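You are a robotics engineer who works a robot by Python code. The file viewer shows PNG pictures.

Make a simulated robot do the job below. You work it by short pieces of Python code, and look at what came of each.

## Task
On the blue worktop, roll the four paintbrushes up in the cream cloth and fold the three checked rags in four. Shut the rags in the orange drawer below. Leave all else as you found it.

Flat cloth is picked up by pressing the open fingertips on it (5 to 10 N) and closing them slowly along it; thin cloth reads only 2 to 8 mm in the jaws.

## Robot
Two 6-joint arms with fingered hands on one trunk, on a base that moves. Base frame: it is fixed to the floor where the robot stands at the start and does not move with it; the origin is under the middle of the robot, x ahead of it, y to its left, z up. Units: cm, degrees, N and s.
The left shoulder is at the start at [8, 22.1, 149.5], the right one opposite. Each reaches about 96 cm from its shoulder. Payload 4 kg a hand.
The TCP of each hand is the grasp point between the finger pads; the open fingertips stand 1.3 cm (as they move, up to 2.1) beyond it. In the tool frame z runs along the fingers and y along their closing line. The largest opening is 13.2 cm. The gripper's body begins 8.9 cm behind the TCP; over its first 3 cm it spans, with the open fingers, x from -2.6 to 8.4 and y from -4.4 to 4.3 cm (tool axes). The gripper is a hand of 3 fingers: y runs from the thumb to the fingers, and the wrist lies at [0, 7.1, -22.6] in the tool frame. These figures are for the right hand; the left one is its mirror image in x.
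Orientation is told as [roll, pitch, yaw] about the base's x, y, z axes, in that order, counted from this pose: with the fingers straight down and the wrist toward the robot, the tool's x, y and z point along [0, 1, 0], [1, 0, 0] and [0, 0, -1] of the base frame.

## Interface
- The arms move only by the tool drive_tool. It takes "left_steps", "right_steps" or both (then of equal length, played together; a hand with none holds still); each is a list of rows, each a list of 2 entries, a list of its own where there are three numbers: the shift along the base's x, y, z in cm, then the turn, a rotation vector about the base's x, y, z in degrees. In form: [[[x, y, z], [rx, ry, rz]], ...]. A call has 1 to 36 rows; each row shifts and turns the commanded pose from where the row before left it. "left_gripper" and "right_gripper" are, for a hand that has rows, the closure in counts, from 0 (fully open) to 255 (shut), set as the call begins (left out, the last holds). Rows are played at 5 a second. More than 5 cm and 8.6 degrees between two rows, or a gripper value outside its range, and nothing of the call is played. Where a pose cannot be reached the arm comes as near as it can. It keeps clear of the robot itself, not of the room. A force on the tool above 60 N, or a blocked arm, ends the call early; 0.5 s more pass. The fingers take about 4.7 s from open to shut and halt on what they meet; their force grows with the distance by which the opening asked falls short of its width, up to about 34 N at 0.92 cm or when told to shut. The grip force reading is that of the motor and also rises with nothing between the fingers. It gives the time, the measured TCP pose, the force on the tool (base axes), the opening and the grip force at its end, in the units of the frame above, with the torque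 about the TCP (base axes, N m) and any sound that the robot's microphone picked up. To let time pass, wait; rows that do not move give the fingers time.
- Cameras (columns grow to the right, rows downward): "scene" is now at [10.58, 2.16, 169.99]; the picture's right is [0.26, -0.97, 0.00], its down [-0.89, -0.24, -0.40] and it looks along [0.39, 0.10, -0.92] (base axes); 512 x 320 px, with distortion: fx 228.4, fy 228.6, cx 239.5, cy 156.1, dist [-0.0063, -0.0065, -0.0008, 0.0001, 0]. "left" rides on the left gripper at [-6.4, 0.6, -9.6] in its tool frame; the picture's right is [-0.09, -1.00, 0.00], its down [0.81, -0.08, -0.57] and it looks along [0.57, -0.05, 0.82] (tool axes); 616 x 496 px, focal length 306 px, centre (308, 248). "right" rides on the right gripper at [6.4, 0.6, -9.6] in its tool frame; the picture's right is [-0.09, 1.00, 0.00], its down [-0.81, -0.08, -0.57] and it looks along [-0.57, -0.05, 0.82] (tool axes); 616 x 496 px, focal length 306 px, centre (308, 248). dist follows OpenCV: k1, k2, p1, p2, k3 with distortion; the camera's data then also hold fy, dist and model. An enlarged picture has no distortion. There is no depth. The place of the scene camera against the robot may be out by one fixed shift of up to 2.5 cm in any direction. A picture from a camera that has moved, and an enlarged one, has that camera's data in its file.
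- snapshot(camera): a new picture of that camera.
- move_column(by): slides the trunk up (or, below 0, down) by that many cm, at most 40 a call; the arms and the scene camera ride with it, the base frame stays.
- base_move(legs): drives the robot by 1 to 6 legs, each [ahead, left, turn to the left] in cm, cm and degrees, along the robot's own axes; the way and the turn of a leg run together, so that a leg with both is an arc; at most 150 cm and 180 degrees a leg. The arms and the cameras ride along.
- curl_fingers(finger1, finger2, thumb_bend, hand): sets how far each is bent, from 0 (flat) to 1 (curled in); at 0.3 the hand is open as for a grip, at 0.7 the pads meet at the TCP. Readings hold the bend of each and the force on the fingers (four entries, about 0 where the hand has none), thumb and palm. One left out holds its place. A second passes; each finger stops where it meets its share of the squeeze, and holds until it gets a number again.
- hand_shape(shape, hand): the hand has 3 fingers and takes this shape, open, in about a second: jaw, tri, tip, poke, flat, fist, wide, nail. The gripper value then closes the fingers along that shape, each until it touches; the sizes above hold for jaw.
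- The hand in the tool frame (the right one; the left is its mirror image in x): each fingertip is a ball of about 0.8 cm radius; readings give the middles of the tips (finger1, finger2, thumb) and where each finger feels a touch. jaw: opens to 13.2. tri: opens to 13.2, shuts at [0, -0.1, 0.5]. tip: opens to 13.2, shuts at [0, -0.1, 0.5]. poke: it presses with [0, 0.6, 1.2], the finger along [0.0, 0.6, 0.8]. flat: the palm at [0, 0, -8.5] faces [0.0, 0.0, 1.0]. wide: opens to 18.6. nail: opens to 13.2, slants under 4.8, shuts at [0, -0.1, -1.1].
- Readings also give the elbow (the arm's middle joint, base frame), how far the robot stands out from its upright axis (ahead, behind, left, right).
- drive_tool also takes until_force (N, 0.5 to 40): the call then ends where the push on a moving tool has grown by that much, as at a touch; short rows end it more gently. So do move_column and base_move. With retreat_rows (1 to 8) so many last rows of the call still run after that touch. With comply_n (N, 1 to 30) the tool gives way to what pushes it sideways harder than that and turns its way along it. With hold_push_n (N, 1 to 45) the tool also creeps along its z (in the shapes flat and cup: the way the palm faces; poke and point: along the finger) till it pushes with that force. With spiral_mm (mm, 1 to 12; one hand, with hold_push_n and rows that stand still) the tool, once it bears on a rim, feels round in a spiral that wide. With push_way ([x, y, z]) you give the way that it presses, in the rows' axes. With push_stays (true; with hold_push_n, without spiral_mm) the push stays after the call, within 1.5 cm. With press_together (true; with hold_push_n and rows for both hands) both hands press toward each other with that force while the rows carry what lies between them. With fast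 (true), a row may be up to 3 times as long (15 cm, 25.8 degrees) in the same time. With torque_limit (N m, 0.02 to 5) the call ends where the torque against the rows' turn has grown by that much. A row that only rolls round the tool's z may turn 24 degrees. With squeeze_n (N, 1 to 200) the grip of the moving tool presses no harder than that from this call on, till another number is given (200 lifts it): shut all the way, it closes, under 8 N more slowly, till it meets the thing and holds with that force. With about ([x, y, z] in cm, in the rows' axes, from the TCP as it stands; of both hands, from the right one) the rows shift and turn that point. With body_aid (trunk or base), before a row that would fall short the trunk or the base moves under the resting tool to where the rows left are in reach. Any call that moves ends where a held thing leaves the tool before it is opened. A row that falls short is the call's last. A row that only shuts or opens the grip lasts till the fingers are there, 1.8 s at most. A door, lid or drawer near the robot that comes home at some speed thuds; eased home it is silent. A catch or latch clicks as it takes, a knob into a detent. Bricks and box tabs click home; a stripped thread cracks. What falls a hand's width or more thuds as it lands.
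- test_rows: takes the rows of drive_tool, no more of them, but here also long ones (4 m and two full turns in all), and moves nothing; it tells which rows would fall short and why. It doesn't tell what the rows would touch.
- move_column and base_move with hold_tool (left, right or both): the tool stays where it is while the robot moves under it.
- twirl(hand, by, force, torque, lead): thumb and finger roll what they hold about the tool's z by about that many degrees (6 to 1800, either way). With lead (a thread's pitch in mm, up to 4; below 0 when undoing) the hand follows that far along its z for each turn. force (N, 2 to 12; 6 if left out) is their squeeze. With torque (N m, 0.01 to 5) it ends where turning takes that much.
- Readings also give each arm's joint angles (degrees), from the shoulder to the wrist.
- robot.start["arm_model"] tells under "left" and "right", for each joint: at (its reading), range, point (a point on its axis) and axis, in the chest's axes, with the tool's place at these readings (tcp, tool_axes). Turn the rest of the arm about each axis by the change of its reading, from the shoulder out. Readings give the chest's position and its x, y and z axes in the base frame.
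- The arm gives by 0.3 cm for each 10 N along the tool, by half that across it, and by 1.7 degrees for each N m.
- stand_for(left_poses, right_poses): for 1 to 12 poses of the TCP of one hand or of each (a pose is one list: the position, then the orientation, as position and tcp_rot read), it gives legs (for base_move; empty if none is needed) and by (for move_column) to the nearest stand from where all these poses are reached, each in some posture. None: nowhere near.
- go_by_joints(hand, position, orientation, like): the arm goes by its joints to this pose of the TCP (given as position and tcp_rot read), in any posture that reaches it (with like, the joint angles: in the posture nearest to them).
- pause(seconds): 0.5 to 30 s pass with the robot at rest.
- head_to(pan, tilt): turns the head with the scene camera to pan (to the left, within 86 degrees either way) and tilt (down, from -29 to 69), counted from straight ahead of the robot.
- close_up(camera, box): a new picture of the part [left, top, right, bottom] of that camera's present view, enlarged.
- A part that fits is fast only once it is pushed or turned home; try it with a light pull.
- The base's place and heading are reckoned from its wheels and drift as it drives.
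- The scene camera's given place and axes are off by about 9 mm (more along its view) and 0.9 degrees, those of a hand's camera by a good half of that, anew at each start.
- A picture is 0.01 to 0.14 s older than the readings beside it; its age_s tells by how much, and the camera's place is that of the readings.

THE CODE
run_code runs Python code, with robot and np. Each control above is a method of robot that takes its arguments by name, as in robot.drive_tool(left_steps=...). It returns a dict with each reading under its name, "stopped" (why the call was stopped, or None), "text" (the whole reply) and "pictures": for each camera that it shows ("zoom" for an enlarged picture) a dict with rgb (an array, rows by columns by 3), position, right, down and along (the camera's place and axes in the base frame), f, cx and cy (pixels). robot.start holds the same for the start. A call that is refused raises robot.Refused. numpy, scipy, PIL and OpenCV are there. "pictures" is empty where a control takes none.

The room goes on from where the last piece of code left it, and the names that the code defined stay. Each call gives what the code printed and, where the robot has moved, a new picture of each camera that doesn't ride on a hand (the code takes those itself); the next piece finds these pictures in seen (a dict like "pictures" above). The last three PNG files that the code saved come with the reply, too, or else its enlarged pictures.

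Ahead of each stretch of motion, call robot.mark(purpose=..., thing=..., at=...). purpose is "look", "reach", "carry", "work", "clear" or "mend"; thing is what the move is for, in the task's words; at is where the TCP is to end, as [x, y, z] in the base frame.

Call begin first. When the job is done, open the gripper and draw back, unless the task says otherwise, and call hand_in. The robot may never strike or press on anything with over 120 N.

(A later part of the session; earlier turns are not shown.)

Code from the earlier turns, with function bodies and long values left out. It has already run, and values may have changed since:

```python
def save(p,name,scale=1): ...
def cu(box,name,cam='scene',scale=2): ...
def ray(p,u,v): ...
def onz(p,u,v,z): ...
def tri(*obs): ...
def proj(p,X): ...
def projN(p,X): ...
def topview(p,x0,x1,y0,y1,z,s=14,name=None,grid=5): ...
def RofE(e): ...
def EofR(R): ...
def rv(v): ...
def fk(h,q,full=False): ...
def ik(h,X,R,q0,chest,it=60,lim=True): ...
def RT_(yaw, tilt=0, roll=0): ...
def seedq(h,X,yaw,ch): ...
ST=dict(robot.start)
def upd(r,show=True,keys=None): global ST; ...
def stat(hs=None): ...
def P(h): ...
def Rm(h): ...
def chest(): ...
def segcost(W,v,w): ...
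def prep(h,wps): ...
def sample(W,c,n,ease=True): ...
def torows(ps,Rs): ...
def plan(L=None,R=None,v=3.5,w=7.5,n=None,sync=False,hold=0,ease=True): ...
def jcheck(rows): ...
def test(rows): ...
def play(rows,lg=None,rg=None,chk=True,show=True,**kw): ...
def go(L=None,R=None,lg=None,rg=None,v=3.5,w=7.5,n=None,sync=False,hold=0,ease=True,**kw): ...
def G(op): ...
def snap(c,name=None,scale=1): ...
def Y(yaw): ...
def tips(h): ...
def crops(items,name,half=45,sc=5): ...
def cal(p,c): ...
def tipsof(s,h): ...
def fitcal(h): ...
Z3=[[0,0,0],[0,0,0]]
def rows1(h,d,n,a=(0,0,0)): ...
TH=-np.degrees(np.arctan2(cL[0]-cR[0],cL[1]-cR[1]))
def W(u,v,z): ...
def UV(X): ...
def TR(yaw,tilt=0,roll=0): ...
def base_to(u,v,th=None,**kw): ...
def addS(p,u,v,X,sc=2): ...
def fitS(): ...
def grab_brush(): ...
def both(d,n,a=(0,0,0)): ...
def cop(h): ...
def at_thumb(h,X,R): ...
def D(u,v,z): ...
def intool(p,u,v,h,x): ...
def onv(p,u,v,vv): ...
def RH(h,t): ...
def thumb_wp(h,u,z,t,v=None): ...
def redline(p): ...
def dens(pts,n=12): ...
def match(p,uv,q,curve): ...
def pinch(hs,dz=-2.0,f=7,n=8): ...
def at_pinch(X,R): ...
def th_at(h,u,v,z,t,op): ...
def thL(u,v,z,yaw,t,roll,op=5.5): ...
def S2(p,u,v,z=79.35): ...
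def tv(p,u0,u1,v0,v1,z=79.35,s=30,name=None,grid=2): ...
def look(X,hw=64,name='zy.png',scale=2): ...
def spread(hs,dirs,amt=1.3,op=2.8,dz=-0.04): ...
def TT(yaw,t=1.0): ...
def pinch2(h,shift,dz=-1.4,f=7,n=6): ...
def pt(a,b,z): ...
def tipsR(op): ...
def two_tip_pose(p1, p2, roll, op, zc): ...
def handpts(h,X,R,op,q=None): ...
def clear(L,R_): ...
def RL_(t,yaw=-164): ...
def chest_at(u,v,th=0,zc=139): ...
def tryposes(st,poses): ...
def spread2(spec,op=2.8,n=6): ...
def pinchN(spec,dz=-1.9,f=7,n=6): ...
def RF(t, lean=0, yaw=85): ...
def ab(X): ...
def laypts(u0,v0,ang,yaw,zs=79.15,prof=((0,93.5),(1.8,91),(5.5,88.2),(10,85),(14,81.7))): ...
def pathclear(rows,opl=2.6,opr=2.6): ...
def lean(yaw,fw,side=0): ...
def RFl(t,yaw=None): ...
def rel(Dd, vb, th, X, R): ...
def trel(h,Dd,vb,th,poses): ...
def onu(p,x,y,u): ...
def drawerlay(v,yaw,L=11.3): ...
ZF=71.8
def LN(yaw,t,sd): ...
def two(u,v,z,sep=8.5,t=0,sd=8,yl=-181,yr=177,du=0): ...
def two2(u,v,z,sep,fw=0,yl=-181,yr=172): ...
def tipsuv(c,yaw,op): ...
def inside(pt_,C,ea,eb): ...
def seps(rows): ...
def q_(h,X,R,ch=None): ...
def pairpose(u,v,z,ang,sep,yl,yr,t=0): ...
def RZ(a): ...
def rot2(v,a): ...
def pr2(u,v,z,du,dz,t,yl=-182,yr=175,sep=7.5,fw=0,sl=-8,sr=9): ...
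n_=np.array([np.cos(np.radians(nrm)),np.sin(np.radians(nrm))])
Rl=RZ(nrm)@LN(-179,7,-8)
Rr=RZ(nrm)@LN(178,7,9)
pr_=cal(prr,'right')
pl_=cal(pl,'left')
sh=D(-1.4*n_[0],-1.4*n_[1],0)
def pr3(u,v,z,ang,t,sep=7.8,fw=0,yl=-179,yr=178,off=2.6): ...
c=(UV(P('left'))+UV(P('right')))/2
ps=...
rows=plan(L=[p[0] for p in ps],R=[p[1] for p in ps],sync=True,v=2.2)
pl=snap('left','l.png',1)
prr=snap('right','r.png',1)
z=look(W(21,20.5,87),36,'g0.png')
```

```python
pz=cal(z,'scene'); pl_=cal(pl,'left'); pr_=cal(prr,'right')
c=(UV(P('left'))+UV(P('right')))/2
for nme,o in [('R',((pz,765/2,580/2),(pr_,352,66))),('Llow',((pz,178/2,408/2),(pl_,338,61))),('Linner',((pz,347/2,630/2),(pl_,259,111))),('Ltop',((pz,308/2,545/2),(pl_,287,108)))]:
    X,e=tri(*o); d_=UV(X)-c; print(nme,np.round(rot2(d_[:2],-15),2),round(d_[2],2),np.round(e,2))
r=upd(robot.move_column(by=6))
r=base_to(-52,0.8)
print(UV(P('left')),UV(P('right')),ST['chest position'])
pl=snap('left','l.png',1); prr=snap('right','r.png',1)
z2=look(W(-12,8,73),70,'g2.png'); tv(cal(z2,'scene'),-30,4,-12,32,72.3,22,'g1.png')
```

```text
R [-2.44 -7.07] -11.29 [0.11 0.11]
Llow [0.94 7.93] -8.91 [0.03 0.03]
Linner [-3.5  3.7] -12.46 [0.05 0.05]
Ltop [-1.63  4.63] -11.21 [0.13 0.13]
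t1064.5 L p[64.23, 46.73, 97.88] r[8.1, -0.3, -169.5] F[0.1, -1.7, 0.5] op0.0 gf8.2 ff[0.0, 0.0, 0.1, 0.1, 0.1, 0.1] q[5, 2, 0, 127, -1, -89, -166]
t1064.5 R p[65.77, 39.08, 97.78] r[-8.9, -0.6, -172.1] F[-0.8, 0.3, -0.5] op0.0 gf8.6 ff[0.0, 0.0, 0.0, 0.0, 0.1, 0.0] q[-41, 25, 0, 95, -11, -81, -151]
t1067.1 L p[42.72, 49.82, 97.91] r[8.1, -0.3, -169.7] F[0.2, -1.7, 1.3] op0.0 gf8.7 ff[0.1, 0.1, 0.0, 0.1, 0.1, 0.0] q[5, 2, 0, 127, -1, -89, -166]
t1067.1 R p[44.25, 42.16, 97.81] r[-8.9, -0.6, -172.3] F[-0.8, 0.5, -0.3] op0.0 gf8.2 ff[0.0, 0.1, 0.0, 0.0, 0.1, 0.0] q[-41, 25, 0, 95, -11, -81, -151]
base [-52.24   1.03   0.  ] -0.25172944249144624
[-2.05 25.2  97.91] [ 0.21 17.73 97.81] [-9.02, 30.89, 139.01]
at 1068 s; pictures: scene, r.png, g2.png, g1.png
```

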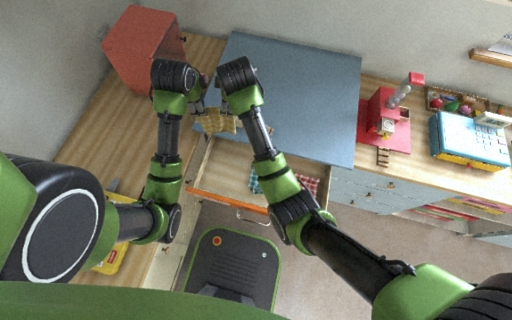

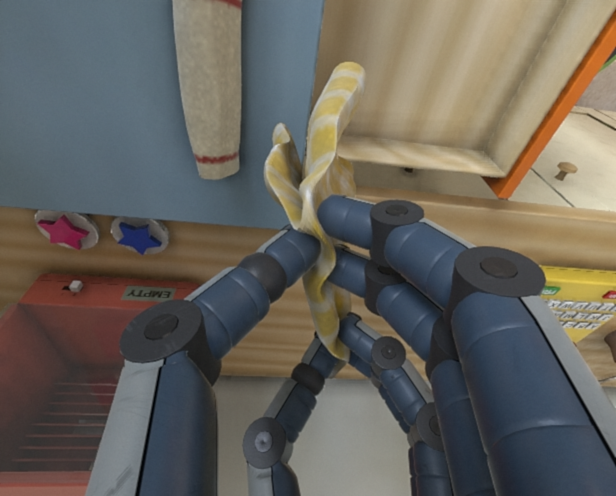

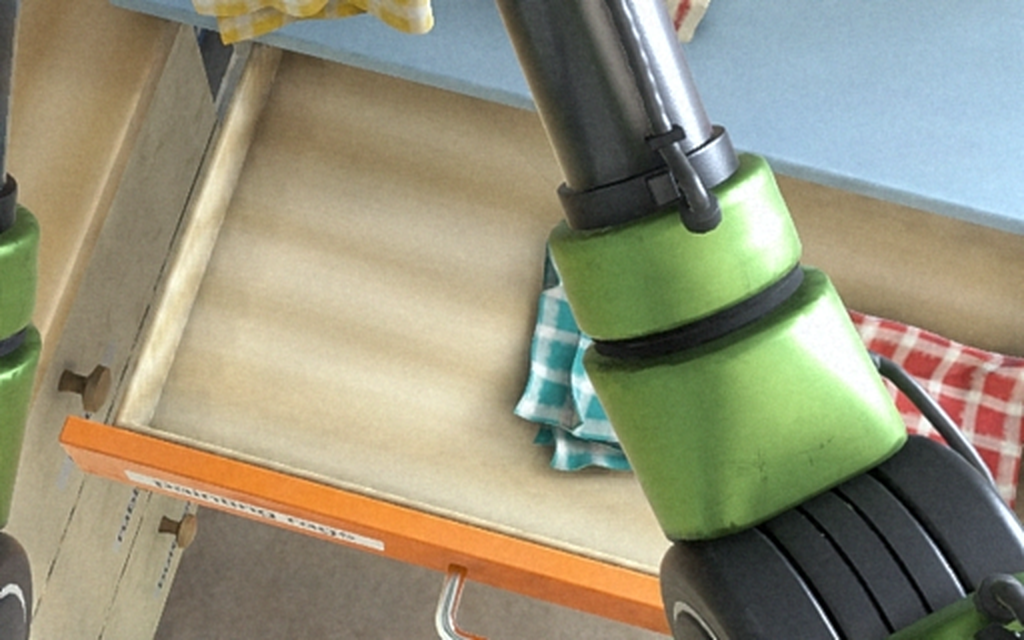

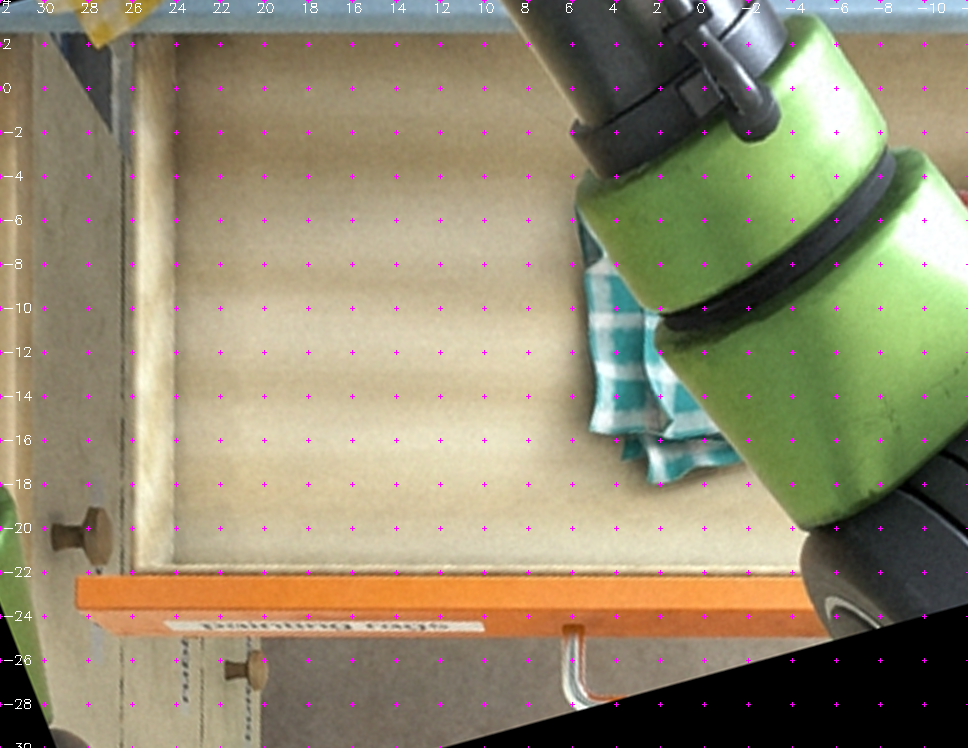

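```python
vm=14.3
ps=[pr3(-7,18.5,96.5,10,0),pr3(-14,15.3,93,3,0),pr3(-17.4,vm,89.5,0,0),pr3(-17.8,vm,86,-1,0)]
rows=plan(L=[p[0] for p in ps],R=[p[1] for p in ps],sync=True,v=2.4)
jcheck(rows); print(pathclear(rows,0,0)); print(seps(rows))
r=play(rows)
pl=snap('left','l.png',1); prr=snap('right','r.png',1)
```

```text
jc left 13 min [  -6.  -29.    0.  127.   -1.  -89. -172.] max [   5.    2.    0.  139.    3.  -62. -167.] minabsJ6 62.0 err 0.0
  jc right 13 min [ -56.   -5.    0.   96.  -29.  -86. -150.] max [ -42.   24.    0.  118.  -12.  -80. -120.] minabsJ6 80.0 err 0.0
[3.2, 3.2, 3.1, 3.1, 3.1, 3.1, 3.1, 3.1, 3.1, 3.1, 3.1, 3.1, 3.1]
[7.8, 7.8, 7.8, 7.8, 7.8, 7.8, 7.8, 7.8, 7.8, 7.8, 7.8, 7.8, 7.8]
t1071.5 L p[26.14, 44.29, 86.06] r[8.0, 0.1, 174.3] F[0.4, -1.1, 0.8] op0.0 gf8.5 ff[0.1, 0.0, 0.0, 0.1, 0.0, 0.0] q[-6, -30, 0, 132, 2, -62, -171]
t1071.5 R p[25.69, 36.61, 85.99] r[-9.0, -0.2, 171.4] F[-0.3, -0.3, 0.7] op0.0 gf7.5 ff[0.1, 0.0, 0.0, 0.0, 0.0, 0.1] q[-56, -5, 0, 113, -30, -80, -120]
  > left joints allow a turn about the tool's z of: [0.0, -80.0]
  > right joints allow a turn about the tool's z of: [50.0, -40.0]
at 1072 s; pictures: scene, l.png, r.png
```

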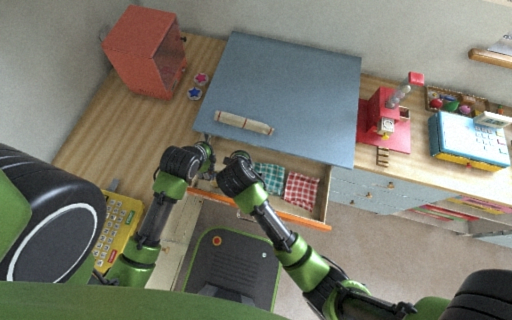

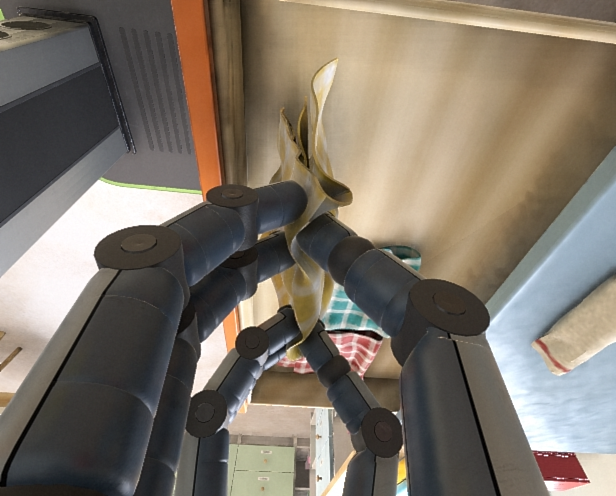

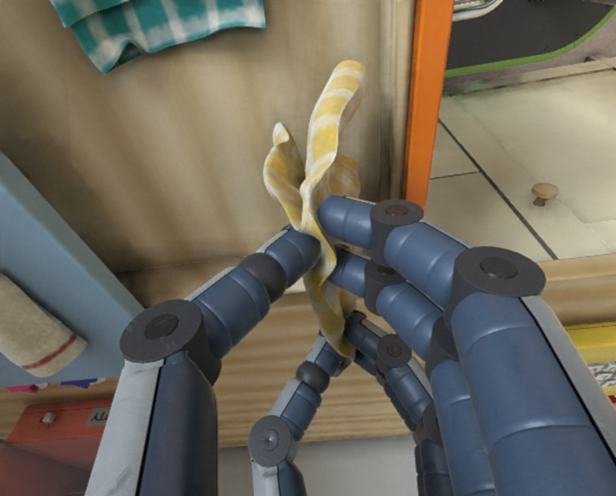

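```python
prof=[(-19.9,85.1,0),(-19.0,83.2,0),(-17.7,81.3,0),(-15.0,79.5,2),(-11.6,77.1,6),(-8.5,ZF+2.75,10)]
ps=[pr3(u,vm,zz,-1,0,fw=fw) for u,zz,fw in prof]
rows=plan(L=[p[0] for p in ps],R=[p[1] for p in ps],sync=True,v=1.6)
jcheck(rows); print(pathclear(rows,0,0))
r=play(rows)
pl=snap('left','l.png',1); prr=snap('right','r.png',1)
z=look(W(-12,14,73),40,'g0.png')
```

```text
jc left 14 min [  -6.  -32.    0.  104.    3.  -61. -177.] max [  -4.  -19.    0.  133.    6.  -34. -172.] minabsJ6 34.0 err 0.0
  jc right 14 min [ -58.   -7.    0.   86.  -41.  -80. -119.] max [ -49.    0.    0.  114.  -30.  -52. -110.] minabsJ6 52.0 err 0.0
[3.0, 3.1, 3.1, 3.1, 3.1, 3.1, 3.1, 3.1, 3.1, 3.1, 3.1, 3.1, 3.1, 3.1]
TEST: left hand would fall short: row 13 (row 13: joint 6 at its end (1 is at the shoulder); short by 0.7 cm and 1.0 degrees; the last pose is in reach with the trunk moved by -15.0 cm; with body_aid the robot looks for a place from which the rows are in reach)
left fingertips at the last pose, as now bent (base frame): [[35.2, 44.7, 73.8], [34.8, 42.3, 73.9], [36.2, 43.4, 74.2]]
right fingertips at the last pose, as now bent (base frame): [[34.3, 34.6, 73.9], [34.6, 37.0, 74.1], [35.9, 35.6, 74.3]]
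Traceback (most recent call last):
  File "code375", line 5, in <module>
    r=play(rows)
  File "code9", line 64, in play
    if chk and not test(part): raise RuntimeError('falls short')
                               ^^^^^^^^^^^^^^^^^^^^^^^^^^^^^^^^^
RuntimeError: falls short
at 1072 s; pictures: scene
```

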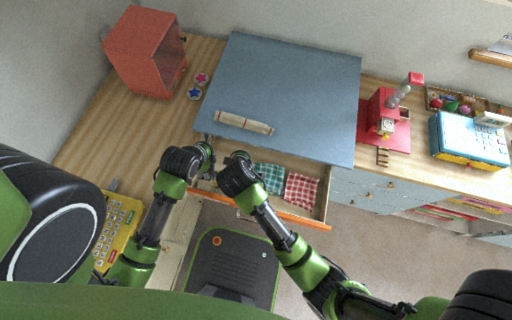

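```python
ps=[pr3(u,vm,zz,3,0,fw=fw,yl=-177.5,yr=177,off=0.5) for u,zz,fw in prof]
rows=plan(L=[p[0] for p in ps],R=[p[1] for p in ps],sync=True,v=1.6)
jcheck(rows); print(pathclear(rows,0,0))
r=play(rows)
pl=snap('left','l.png',1); prr=snap('right','r.png',1)
z=look(W(-12,14,73),40,'g0.png')
```

```text
jc left 14 min [  -8.  -33.    0.  104.   -5.  -61. -170.] max [  -6.  -20.    0.  133.    1.  -34. -163.] minabsJ6 34.0 err 0.0
  jc right 14 min [ -58.   -7.    0.   86.  -38.  -80. -120.] max [ -48.   -0.    0.  114.  -28.  -49. -114.] minabsJ6 49.0 err 0.0
[3.0, 2.9, 2.8, 2.8, 2.8, 2.8, 2.8, 2.8, 2.8, 2.8, 2.8, 2.8, 2.8, 2.8]
t1075.1 L p[35.42, 43.49, 74.55] r[8.7, 9.4, -180.0] F[0.1, -2.8, 1.4] op0.0 gf18.2 ff[0.0, 0.0, 0.0, 0.0, 0.0, 0.0] q[-6, -20, 0, 104, -4, -34, -163]
t1075.1 R p[35.06, 35.68, 74.59] r[-9.4, 9.5, 174.5] F[-0.7, 2.6, 0.5] op0.0 gf17.7 ff[0.0, 0.0, 0.0, 0.1, 0.0, 0.0] q[-48, -1, 0, 87, -38, -50, -114]
  > left joints allow a turn about the tool's z of: [0.0, -140.0]
  > right joints allow a turn about the tool's z of: [310.0, -30.0]
at 1075 s; pictures: scene, l.png, r.png, g0.png
```

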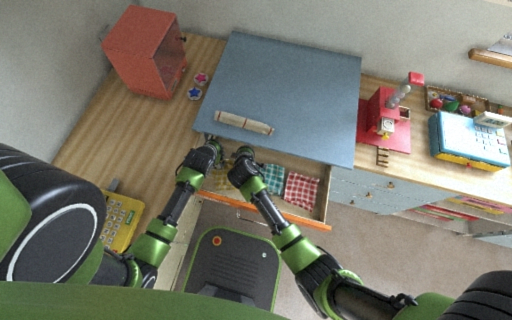

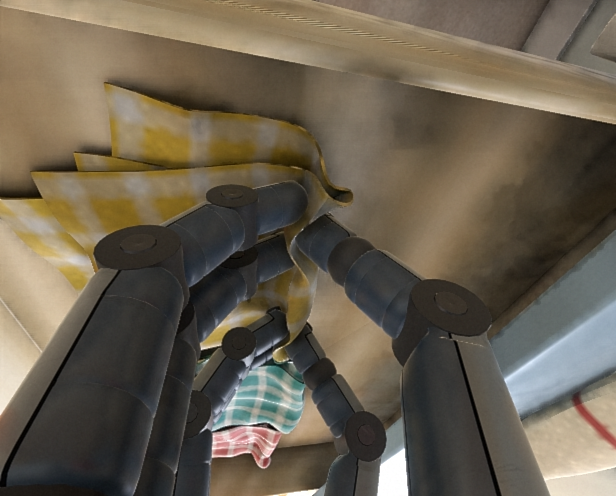

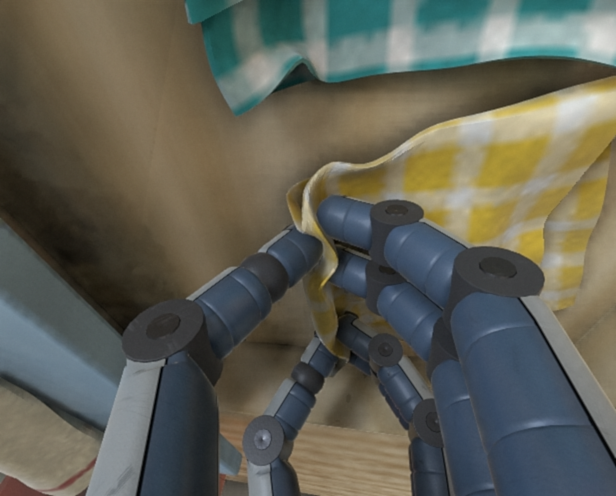

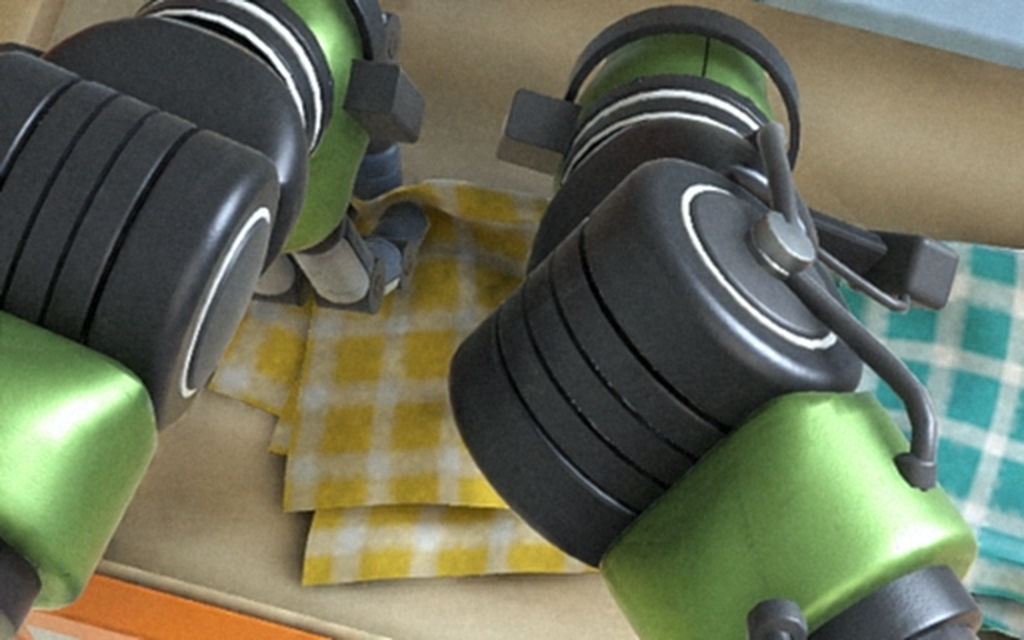

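```python
robot.mark(purpose='clear',thing='yellow checked rag',at=list(map(float,W(-12,-4,88))))
sl=[[list(D(0,-0.15,0)),[0,0,0]]]+[[list(D(1.6/4,0.03,0.05)),[0,0,0]]]*4
sr=[[list(D(0,0.15,0)),[0,0,0]]]+[[list(D(1.6/4,0.03,0.05)),[0,0,0]]]*4
play({'left':sl,'right':sr},lg=G(2.2),rg=G(2.2),chk=False)
pl=snap('left','l.png',1); prr=snap('right','r.png',1)
```

```text
t1076.6 L p[37.01, 43.33, 74.71] r[8.7, 9.4, -180.0] F[-0.3, -0.4, 1.2] op2.34 gf0.0 ff[0.0, 0.1, 0.0, 0.0, 0.1, 0.1] q[-6, -18, 0, 103, -4, -35, -164]
t1076.6 R p[36.69, 35.75, 74.77] r[-9.4, 9.5, 174.5] F[-1.1, -0.4, 0.1] op2.39 gf0.0 ff[0.0, 0.0, 0.1, 0.0, 0.0, 0.1] q[-46, 1, 0, 85, -38, -49, -116]
  > left joints allow a turn about the tool's z of: [0.0, -140.0]
  > right joints allow a turn about the tool's z of: [310.0, -30.0]
at 1077 s; pictures: scene, l.png, r.png
```

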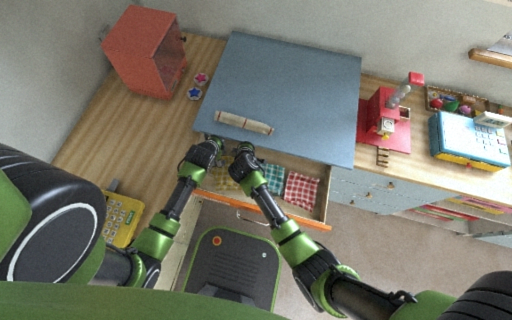

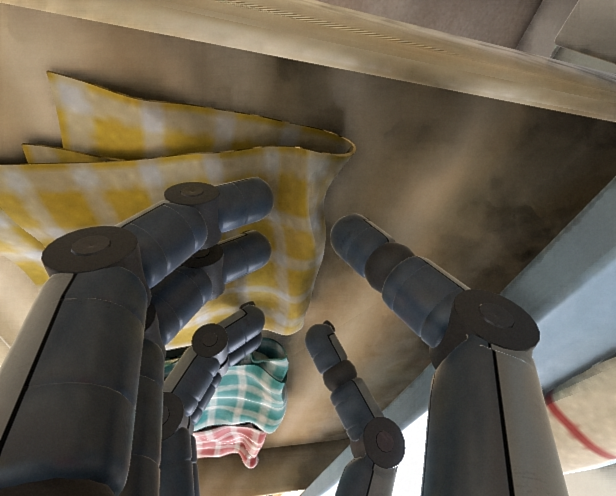

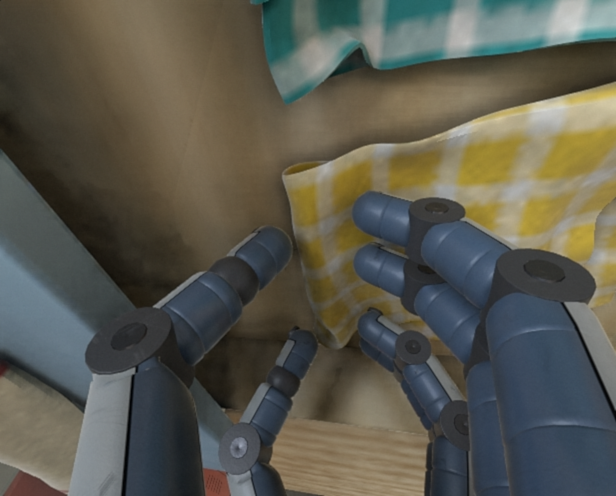

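```python
a0,b0=UV(P('left')),UV(P('right'))
L=[(W(a0[0],a0[1],77.5),Rm('left')),(W(a0[0]-0.3,a0[1]+0.3,82),RZ(3)@rv(D(0,-1,0)*6)@LN(-177,0,-6)),(W(-8,19,86),LN(-173,0,-3)),(W(-9,19.5,87),LN(-172,0,0))]
R=[(W(b0[0],b0[1],77.5),Rm('right')),(W(b0[0]-0.3,b0[1]-0.6,82),RZ(3)@rv(D(0,-1,0)*6)@LN(177,0,7)),(W(-10,0,88),LN(178,0,3)),(W(-15,-14,89),LN(174,0,0))]
rows=plan(L=L,R=R,sync=True,v=3)
jcheck(rows); print(pathclear(rows,2.4,2.4))
r=play(rows)
pl=snap('left','l.png',1)
z=look(W(-13,14,73),32,'g0.png'); pz=cal(z,'scene')
tv(pz,-25,-1,2,26,72.4,38,'g1.png')
```

```text
jc left 14 min [  -9.  -18.    0.  105.  -12.  -71. -165.] max [  -6.  -12.    0.  123.   -3.  -37. -163.] minabsJ6 37.0 err 0.0
  jc right 14 min [ -46.  -21.    0.   87.  -37.  -78. -156.] max [ -19.    2.    0.  132.  -16.  -50. -117.] minabsJ6 50.0 err 0.0
[2.7, 2.4, 2.0, 2.1, 3.4, 5.4, 7.7, 9.8, 11.9, 14.0, 16.2, 18.4, 20.4, 21.4]
t1080.0 L p[35.27, 44.77, 87.08] r[-0.4, 0.2, -177.5] F[0.3, -1.0, 0.7] op2.34 gf0.0 ff[0.0, 0.0, 0.0, 0.0, 0.0, 0.0] q[-10, -14, 0, 123, -12, -72, -162]
t1080.0 R p[26.06, 12.07, 89.04] r[-0.4, 0.0, 168.5] F[0.2, -0.3, -0.4] op2.39 gf0.0 ff[0.1, 0.0, 0.1, 0.1, 0.0, 0.1] q[-19, -21, 0, 133, -16, -74, -156]
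  > left joints allow a turn about the tool's z of: [0.0, -80.0]
  > right joints allow a turn about the tool's z of: [60.0, -10.0]
at 1080 s; pictures: scene, l.png, g0.png, g1.png
```

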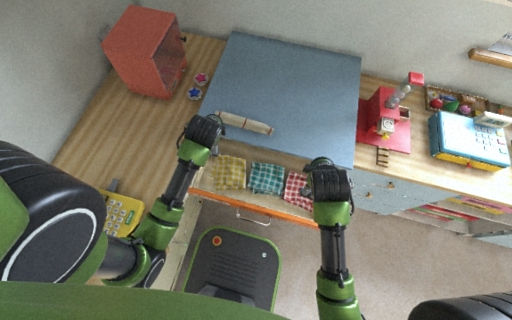

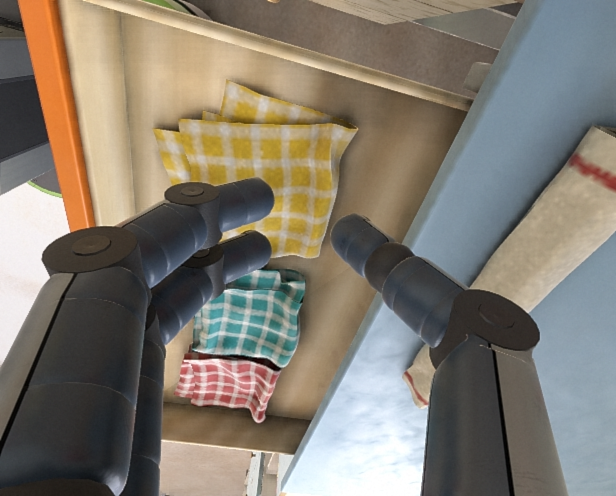

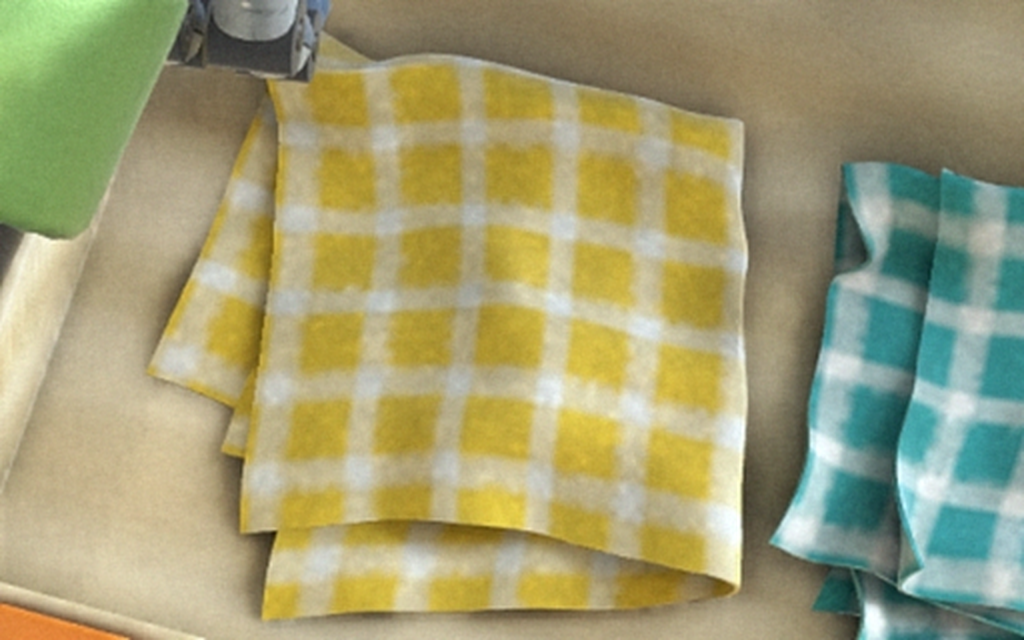

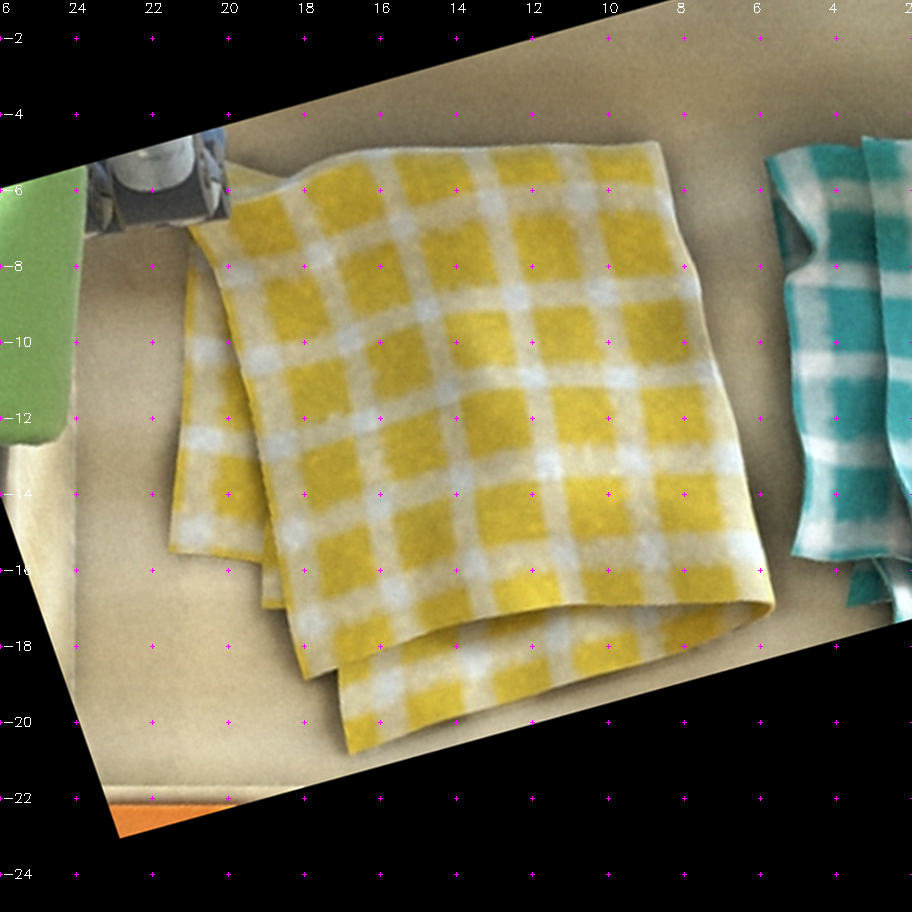

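```python
pl_=cal(pl,'left')
for nme,q,zz in [('A',(227,79),72),('B',(203,112),72.1),('C',(179,119),72.4),('D',(154,129),72),('spineL',(359,128),72.5),('spineR',(319,257),72.5),('wallfloor',(126,60),71.8),('wallfloor2',(133,190),71.8),('side floor',(200,36),71.8),('side floor2',(440,104),71.8),('walltop',(62,20),76.7),('walltop2',(93,200),76.7)]:
    print(nme,UV(onz(pl_,*q,zz)))
def wallclear(h,X,R_,op):
    pts,rad,q=handpts(h,X,R_,op); U=np.array([UV(p) for p in pts])
    def box(lo,hi): 
        d_=np.linalg.norm(np.maximum(np.maximum(np.array(lo)-U,U-np.array(hi)),0),axis=1)-rad; return round(d_.min(),1),int(d_.argmin())
    return 'front',box((-23.4,-25,70),(-22.5,25,76.7)),'panel',box((-24.8,-28,70),(-23.4,28,77.8)),'left',box((-23,23.7,70),(10,25,76.7)),'top',box((-0.7,-33,77.9),(60,33,79.2)),q.round(0)
def tipmodel(R_,op=0): 
    h=op/2+.8; return [R_@np.array(t) for t in ((1.2,h,.5),(-1.2,h,.5),(0,-h-.1,.4))]
for yaw,fw,t in [(-90,15,-12),(-95,12,-12),(-100,12,-12),(-90,12,-15)]:
    R_=rv(D(0,-1,0)*fw)@TT(yaw,t); T=tipmodel(R_); k=int(np.argmin([x[2] for x in T]))
    print(yaw,fw,t,[np.round(rv([0,0,-TH])@x,2) for x in T],k)
    for f in ((-19.7,15.9),(-18,19.2)):
        X=W(*f,ZF+0.95)-T[k]; print('   ',UV(X),wallclear('left',X,R_,0))
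```

```text
A [-15.23  21.63  72.  ]
B [-16.77  19.02  72.1 ]
C [-18.42  18.17  72.4 ]
D [-20.45  16.82  72.  ]
spineL [-5.11 20.8  72.5 ]
spineR [-4.91  8.3  72.5 ]
wallfloor [-22.23  21.09  71.8 ]
wallfloor2 [-22.56  10.94  71.8 ]
side floor [-17.26  23.72  71.8 ]
side floor2 [ 0.33 23.73 71.8 ]
walltop [-22.96  23.07  76.7 ]
walltop2 [-22.99  12.3   76.7 ]
-90 15 -12 [array([ 1.33, -0.68, -0.32]), array([-0.99, -0.68, -0.94]), array([ 0.05,  0.96, -0.2 ])] 1
    [-18.71  16.58  73.69] ('front', (np.float64(0.4), 7), 'panel', (np.float64(1.2), 8), 'left', (np.float64(3.4), 12), 'top', (np.float64(16.3), 1), array([ -42.,  -15.,    0.,   98.,  -47., -109.,  -46.]))
    [-17.01  19.88  73.69] ('front', (np.float64(2.1), 7), 'panel', (np.float64(1.4), 21), 'left', (np.float64(0.7), 11), 'top', (np.float64(14.6), 1), array([ -34.,  -16.,    0.,   98.,  -49., -103.,  -51.]))
-95 12 -12 [array([ 1.25, -0.78, -0.4 ]), array([-1.09, -0.57, -0.9 ]), array([ 0.12,  0.96, -0.18])] 1
    [-18.61  16.47  73.65] ('front', (np.float64(0.3), 7), 'panel', (np.float64(1.1), 8), 'left', (np.float64(3.5), 12), 'top', (np.float64(16.4), 1), array([ -42.,  -15.,    0.,   97.,  -48., -107.,  -52.]))
    [-16.91  19.77  73.65] ('front', (np.float64(2.0), 7), 'panel', (np.float64(1.7), 21), 'left', (np.float64(0.8), 11), 'top', (np.float64(14.7), 1), array([ -34.,  -16.,    0.,   98.,  -51., -101.,  -57.]))
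-100 12 -12 [array([ 1.18, -0.88, -0.42]), array([-1.13, -0.46, -0.91]), array([ 0.21,  0.95, -0.16])] 1
    [-18.57  16.36  73.66] ('front', (np.float64(-0.1), 7), 'panel', (np.float64(0.8), 7), 'left', (np.float64(3.7), 12), 'top', (np.float64(16.5), 0), array([ -43.,  -16.,    0.,   98.,  -50., -105.,  -54.]))
    [-16.87  19.66  73.66] ('front', (np.float64(1.6), 7), 'panel', (np.float64(1.7), 21), 'left', (np.float64(0.9), 11), 'top', (np.float64(14.9), 0), array([-35., -17.,   0.,  99., -52., -99., -59.]))
-90 12 -15 [array([ 1.32, -0.64, -0.43]), array([-1.03, -0.64, -0.92]), array([ 0.03,  0.97, -0.15])] 1
    [-18.67  16.54  73.67] ('front', (np.float64(0.7), 7), 'panel', (np.float64(1.4), 8), 'left', (np.float64(3.7), 12), 'top', (np.float64(16.2), 1), array([ -42.,  -13.,    0.,   95.,  -48., -112.,  -48.]))
    [-16.97  19.84  73.67] ('front', (np.float64(2.4), 7), 'panel', (np.float64(1.6), 21), 'left', (np.float64(0.9), 11), 'top', (np.float64(14.5), 1), array([ -35.,  -14.,    0.,   96.,  -51., -107.,  -53.]))
at 1080 s; pictures: none, as the robot has not moved
```

```python
Rp=rv(D(0,-1,0)*13)@TT(-95,-13); T=tipmodel(Rp); 
X0=W(-19.35,16.0,ZF+0.95)-T[1]; X1=W(-17.75,19.1,ZF+0.95)-T[1]
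print(UV(X0),UV(X1),wallclear('left',X0,Rp,0),wallclear('left',X0+[0,0,1.2],Rp,0),wallclear('left',X1,Rp,0))
robot.mark(purpose='mend',thing='yellow checked rag',at=list(map(float,X1)))
L=[(W(-12,18,84),rv(D(0,-1,0)*5)@TT(-138,-5)),(W(-15.5,17,79.5),rv(D(0,-1,0)*11)@TT(-108,-10)),(W(-17.6,16.7,76.6),Rp),(X0+[0,0,1.2],Rp)]
rows=plan(L=L,v=2.5,w=7.5)
jcheck(rows)
p=P('left').copy(); R_=Rm('left')
for d_,a_ in rows['left']:
    p=p+d_; R_=rv(a_)@R_; w_=wallclear('left',p,R_,0.5); print(np.round(UV(p),1),[w_[i][0] for i in (1,3,5,7)])
print(test(rows))
```

```text
[-18.28  16.56  73.68] [-16.68  19.66  73.68] ('front', (np.float64(0.6), 7), 'panel', (np.float64(1.3), 8), 'left', (np.float64(3.5), 12), 'top', (np.float64(16.1), 1), array([ -42.,  -15.,    0.,   97.,  -49., -108.,  -51.])) ('front', (np.float64(0.9), 7), 'panel', (np.float64(1.5), 7), 'left', (np.float64(4.1), 11), 'top', (np.float64(15.9), 0), array([ -42.,  -15.,    0.,   99.,  -50., -109.,  -52.])) ('front', (np.float64(2.2), 7), 'panel', (np.float64(1.5), 21), 'left', (np.float64(1.0), 11), 'top', (np.float64(14.5), 1), array([ -35.,  -16.,    0.,   98.,  -52., -102.,  -55.]))
  jc left 14 min [ -42.  -18.    0.   99.  -54. -109. -159.] max [-11. -14.   0. 123. -15. -71. -52.] minabsJ6 71.0 err 0.0
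[-9.2 19.3 86.9] [np.float64(14.7), np.float64(14.7), np.float64(9.5), np.float64(9.6)]
[-9.6 19.1 86.5] [np.float64(14.0), np.float64(13.9), np.float64(9.2), np.float64(9.7)]
[-10.2  18.8  85.9] [np.float64(13.1), np.float64(13.0), np.float64(8.8), np.float64(9.8)]
[-10.8  18.5  85.3] [np.float64(12.2), np.float64(12.1), np.float64(8.5), np.float64(10.0)]
[-11.4  18.2  84.6] [np.float64(11.2), np.float64(11.1), np.float64(8.1), np.float64(10.3)]
[-12.1  18.   83.9] [np.float64(10.2), np.float64(10.1), np.float64(7.7), np.float64(10.6)]
[-12.8  17.7  83.1] [np.float64(9.2), np.float64(9.0), np.float64(7.2), np.float64(11.1)]
[-13.5  17.5  82.2] [np.float64(8.1), np.float64(8.0), np.float64(6.6), np.float64(11.6)]
[-14.2  17.3  81.2] [np.float64(6.9), np.float64(6.8), np.float64(6.1), np.float64(12.1)]
[-15.1  17.1  80.1] [np.float64(5.6), np.float64(5.7), np.float64(5.6), np.float64(12.7)]
[-16.   16.9  78.8] [np.float64(4.2), np.float64(4.5), np.float64(5.2), np.float64(13.5)]
[-17.1  16.8  77.4] [np.float64(2.8), np.float64(3.2), np.float64(4.6), np.float64(14.5)]
[-17.9  16.6  75.8] [np.float64(1.7), np.float64(1.9), np.float64(4.0), np.float64(15.4)]
[-18.3  16.6  74.9] [np.float64(0.9), np.float64(1.5), np.float64(3.9), np.float64(15.9)]
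True
at 1080 s; pictures: scene
```

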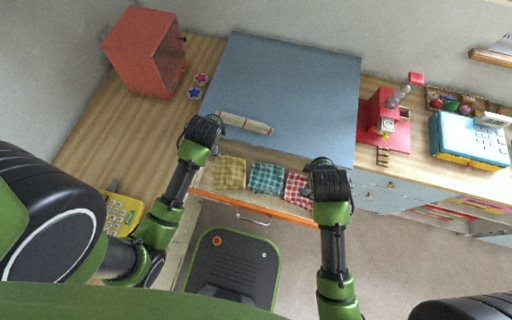

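```python
print(pathclear(rows,0.5,2.4))
r=play(rows,lg=255,squeeze_n=6)
pl=snap('left','l.png',1); pl_=cal(pl,'left')
tv(pl_,-24,-8,8,24,72.1,45,'g1.png')
print([UV(t) for t in tips('left')])
```

```text
[20.8, 19.7, 18.4, 17.2, 16.1, 15.1, 14.2, 13.4, 12.8, 12.5, 12.3, 11.3, 10.7, 10.7]
t1083.3 L p[25.71, 42.83, 74.9] r[13.3, 13.9, -97.5] F[0.5, -0.6, 1.4] op0.0 gf3.1 ff[0.0, 0.1, 0.0, 0.1, 0.0, 0.1] q[-43, -15, 0, 99, -50, -109, -52]
  > left joints allow a turn about the tool's z of: [110.0, -10.0]
[array([-19.38,  16.5 ,  74.04]), array([-17.01,  16.39,  74.67]), array([-18.24,  17.26,  74.79])]
at 1083 s; pictures: scene, l.png, g1.png
```

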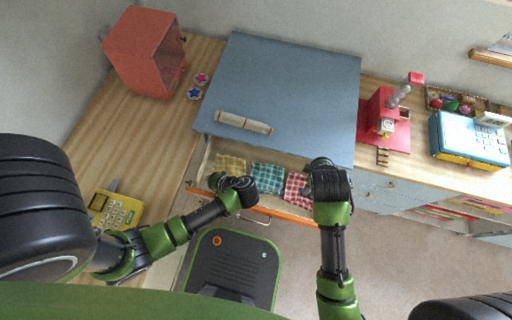

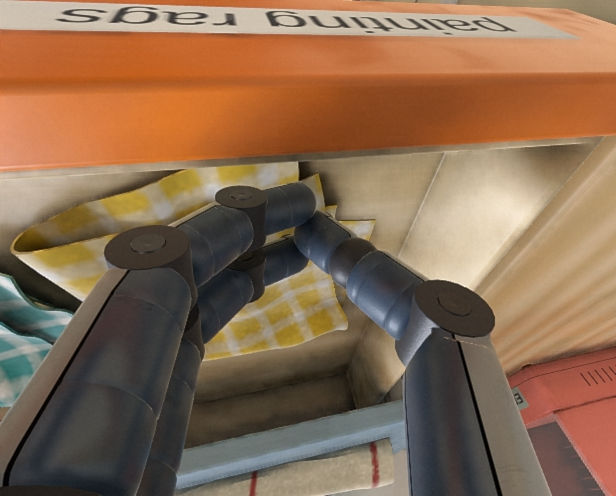

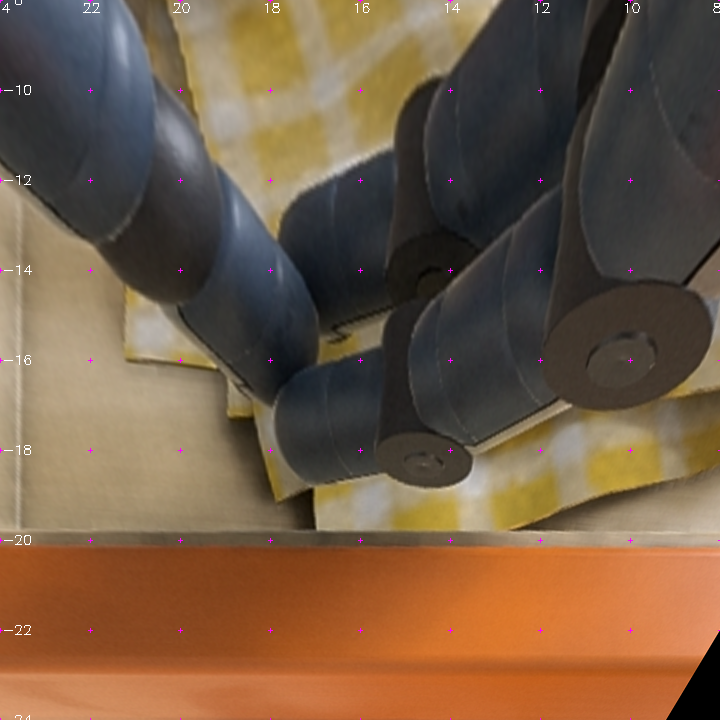

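```python
play({'left':[[list(D(0,-0.25,-0.3)),[0,0,0]]]*2},chk=False,show=False)
r=play(rows1('left',[0,0,-1.5],6),until_force=3,chk=False)
print([UV(t) for t in tips('left')], ST.get('left_touch'))
r=upd(robot.pause(seconds=0.5)); print(ST.get('left_mean force'))
```

```text
> left joints allow a turn about the tool's z of: [110.0, -10.0]
t1086.1 L p[25.66, 42.24, 73.05] r[13.2, 13.9, -97.6] F[0.6, 0.0, 2.8] op0.0 gf6.0 ff[0.0, 0.0, 0.1, 0.0, 0.0, 0.0] q[-44, -14, 0, 95, -49, -108, -49]
STOPPED: stopped in row 6 (left hand): the force on the tool changed by as much as was asked; the commanded pose now lies on the row's line, as far along as the tool got
  > left joints allow a turn about the tool's z of: [110.0, -20.0]
  > stopped in row 6 (left hand): the force on the tool changed by as much as was asked; the commanded pose now lies on the row's line, as far along as the tool got
[array([-19.49,  15.89,  72.34]), array([-17.04,  15.82,  72.82]), array([-18.23,  16.67,  72.94])] [None, None, [-0.57, -0.86, 1.59]]
t1086.6 L p[25.68, 42.3, 73.06] r[13.2, 13.8, -97.6] F[-0.1, -0.4, 3.2] op0.0 gf6.1 ff[0.0, 0.0, 0.0, 0.0, 0.0, 0.0] q[-43, -14, 0, 95, -49, -108, -49]
t1086.6 R p[26.03, 12.06, 89.03] r[-0.4, 0.1, 168.5] F[0.1, -0.3, -0.5] op2.39 gf0.0 ff[0.0, 0.0, 0.0, 0.1, 0.0, 0.1] q[-19, -21, 0, 133, -16, -74, -156]
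[0.47, -0.24, 3.14]
at 1087 s; pictures: scene
```

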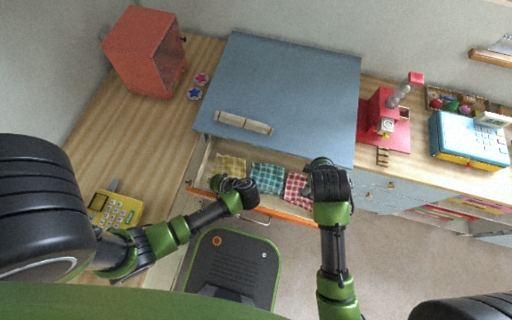

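```python
dd=D(1.75,3.2,0)/7
r=play({'left':[[list(dd),[0,0,0]]]*7},chk=True,until_force=8)
print([UV(t) for t in tips('left')])
pl=snap('left','l.png',1)
z=look(W(-13,14,73),32,'g0.png')
```

```text
t1089.2 L p[27.68, 45.33, 73.06] r[13.2, 13.8, -97.6] F[0.3, -0.5, 2.6] op0.0 gf6.2 ff[0.0, 0.1, 0.1, 0.0, 0.0, 0.1] q[-36, -15, 0, 96, -51, -102, -54]
  > left joints allow a turn about the tool's z of: [110.0, -40.0]
[array([-17.77,  19.16,  72.35]), array([-15.33,  19.09,  72.83]), array([-16.48,  19.86,  72.88])]
at 1089 s; pictures: scene, l.png, g0.png
```

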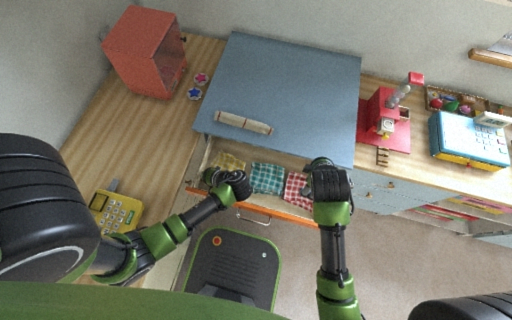

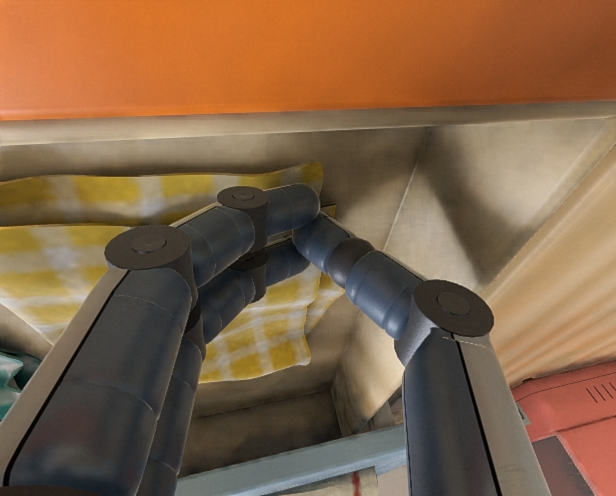

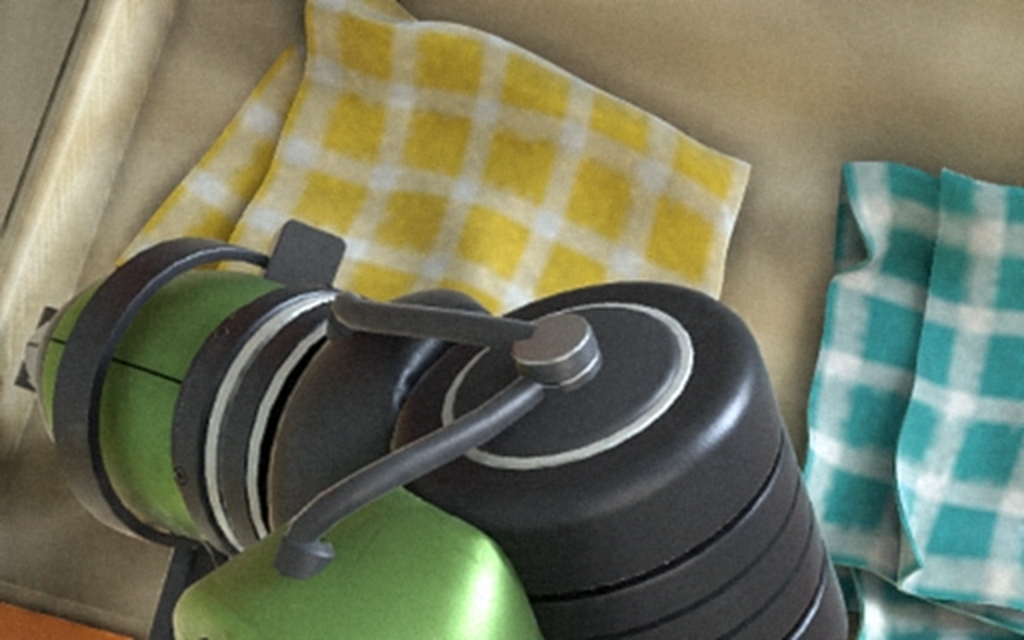

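```python
robot.mark(purpose='clear',thing='yellow checked rag',at=list(map(float,W(-7,20,85))))
p0=UV(P('left'))
L=[(W(p0[0],p0[1]-0.1,75.3),Rm('left')),(W(-14.5,19,79.5),rv(D(0,-1,0)*10)@TT(-108,-9)),(W(-7,20,85),rv(D(0,-1,0)*3)@TT(-150,-3))]
rows=plan(L=L,v=2.5,w=7.5); jcheck(rows)
r=play(rows)
pl=snap('left','l.png',1); pl_=cal(pl,'left')
z=look(W(-12,15,73),32,'g0.png'); pz=cal(z,'scene')
tv(pz,-25,0,2,27,72.0,38,'g1.png')
```

```text
jc left 11 min [ -36.  -17.    0.   98.  -53. -103. -134.] max [-14. -12.   0. 118. -31. -71. -56.] minabsJ6 71.0 err 0.0
t1092.4 L p[37.38, 45.18, 84.94] r[1.7, 5.7, -155.2] F[-0.1, -0.5, 0.7] op0.0 gf2.8 ff[0.0, 0.1, 0.1, 0.0, 0.1, 0.1] q[-14, -12, 0, 117, -31, -71, -134]
  > left joints allow a turn about the tool's z of: [30.0, -70.0]
at 1093 s; pictures: scene, l.png, g0.png, g1.png
```

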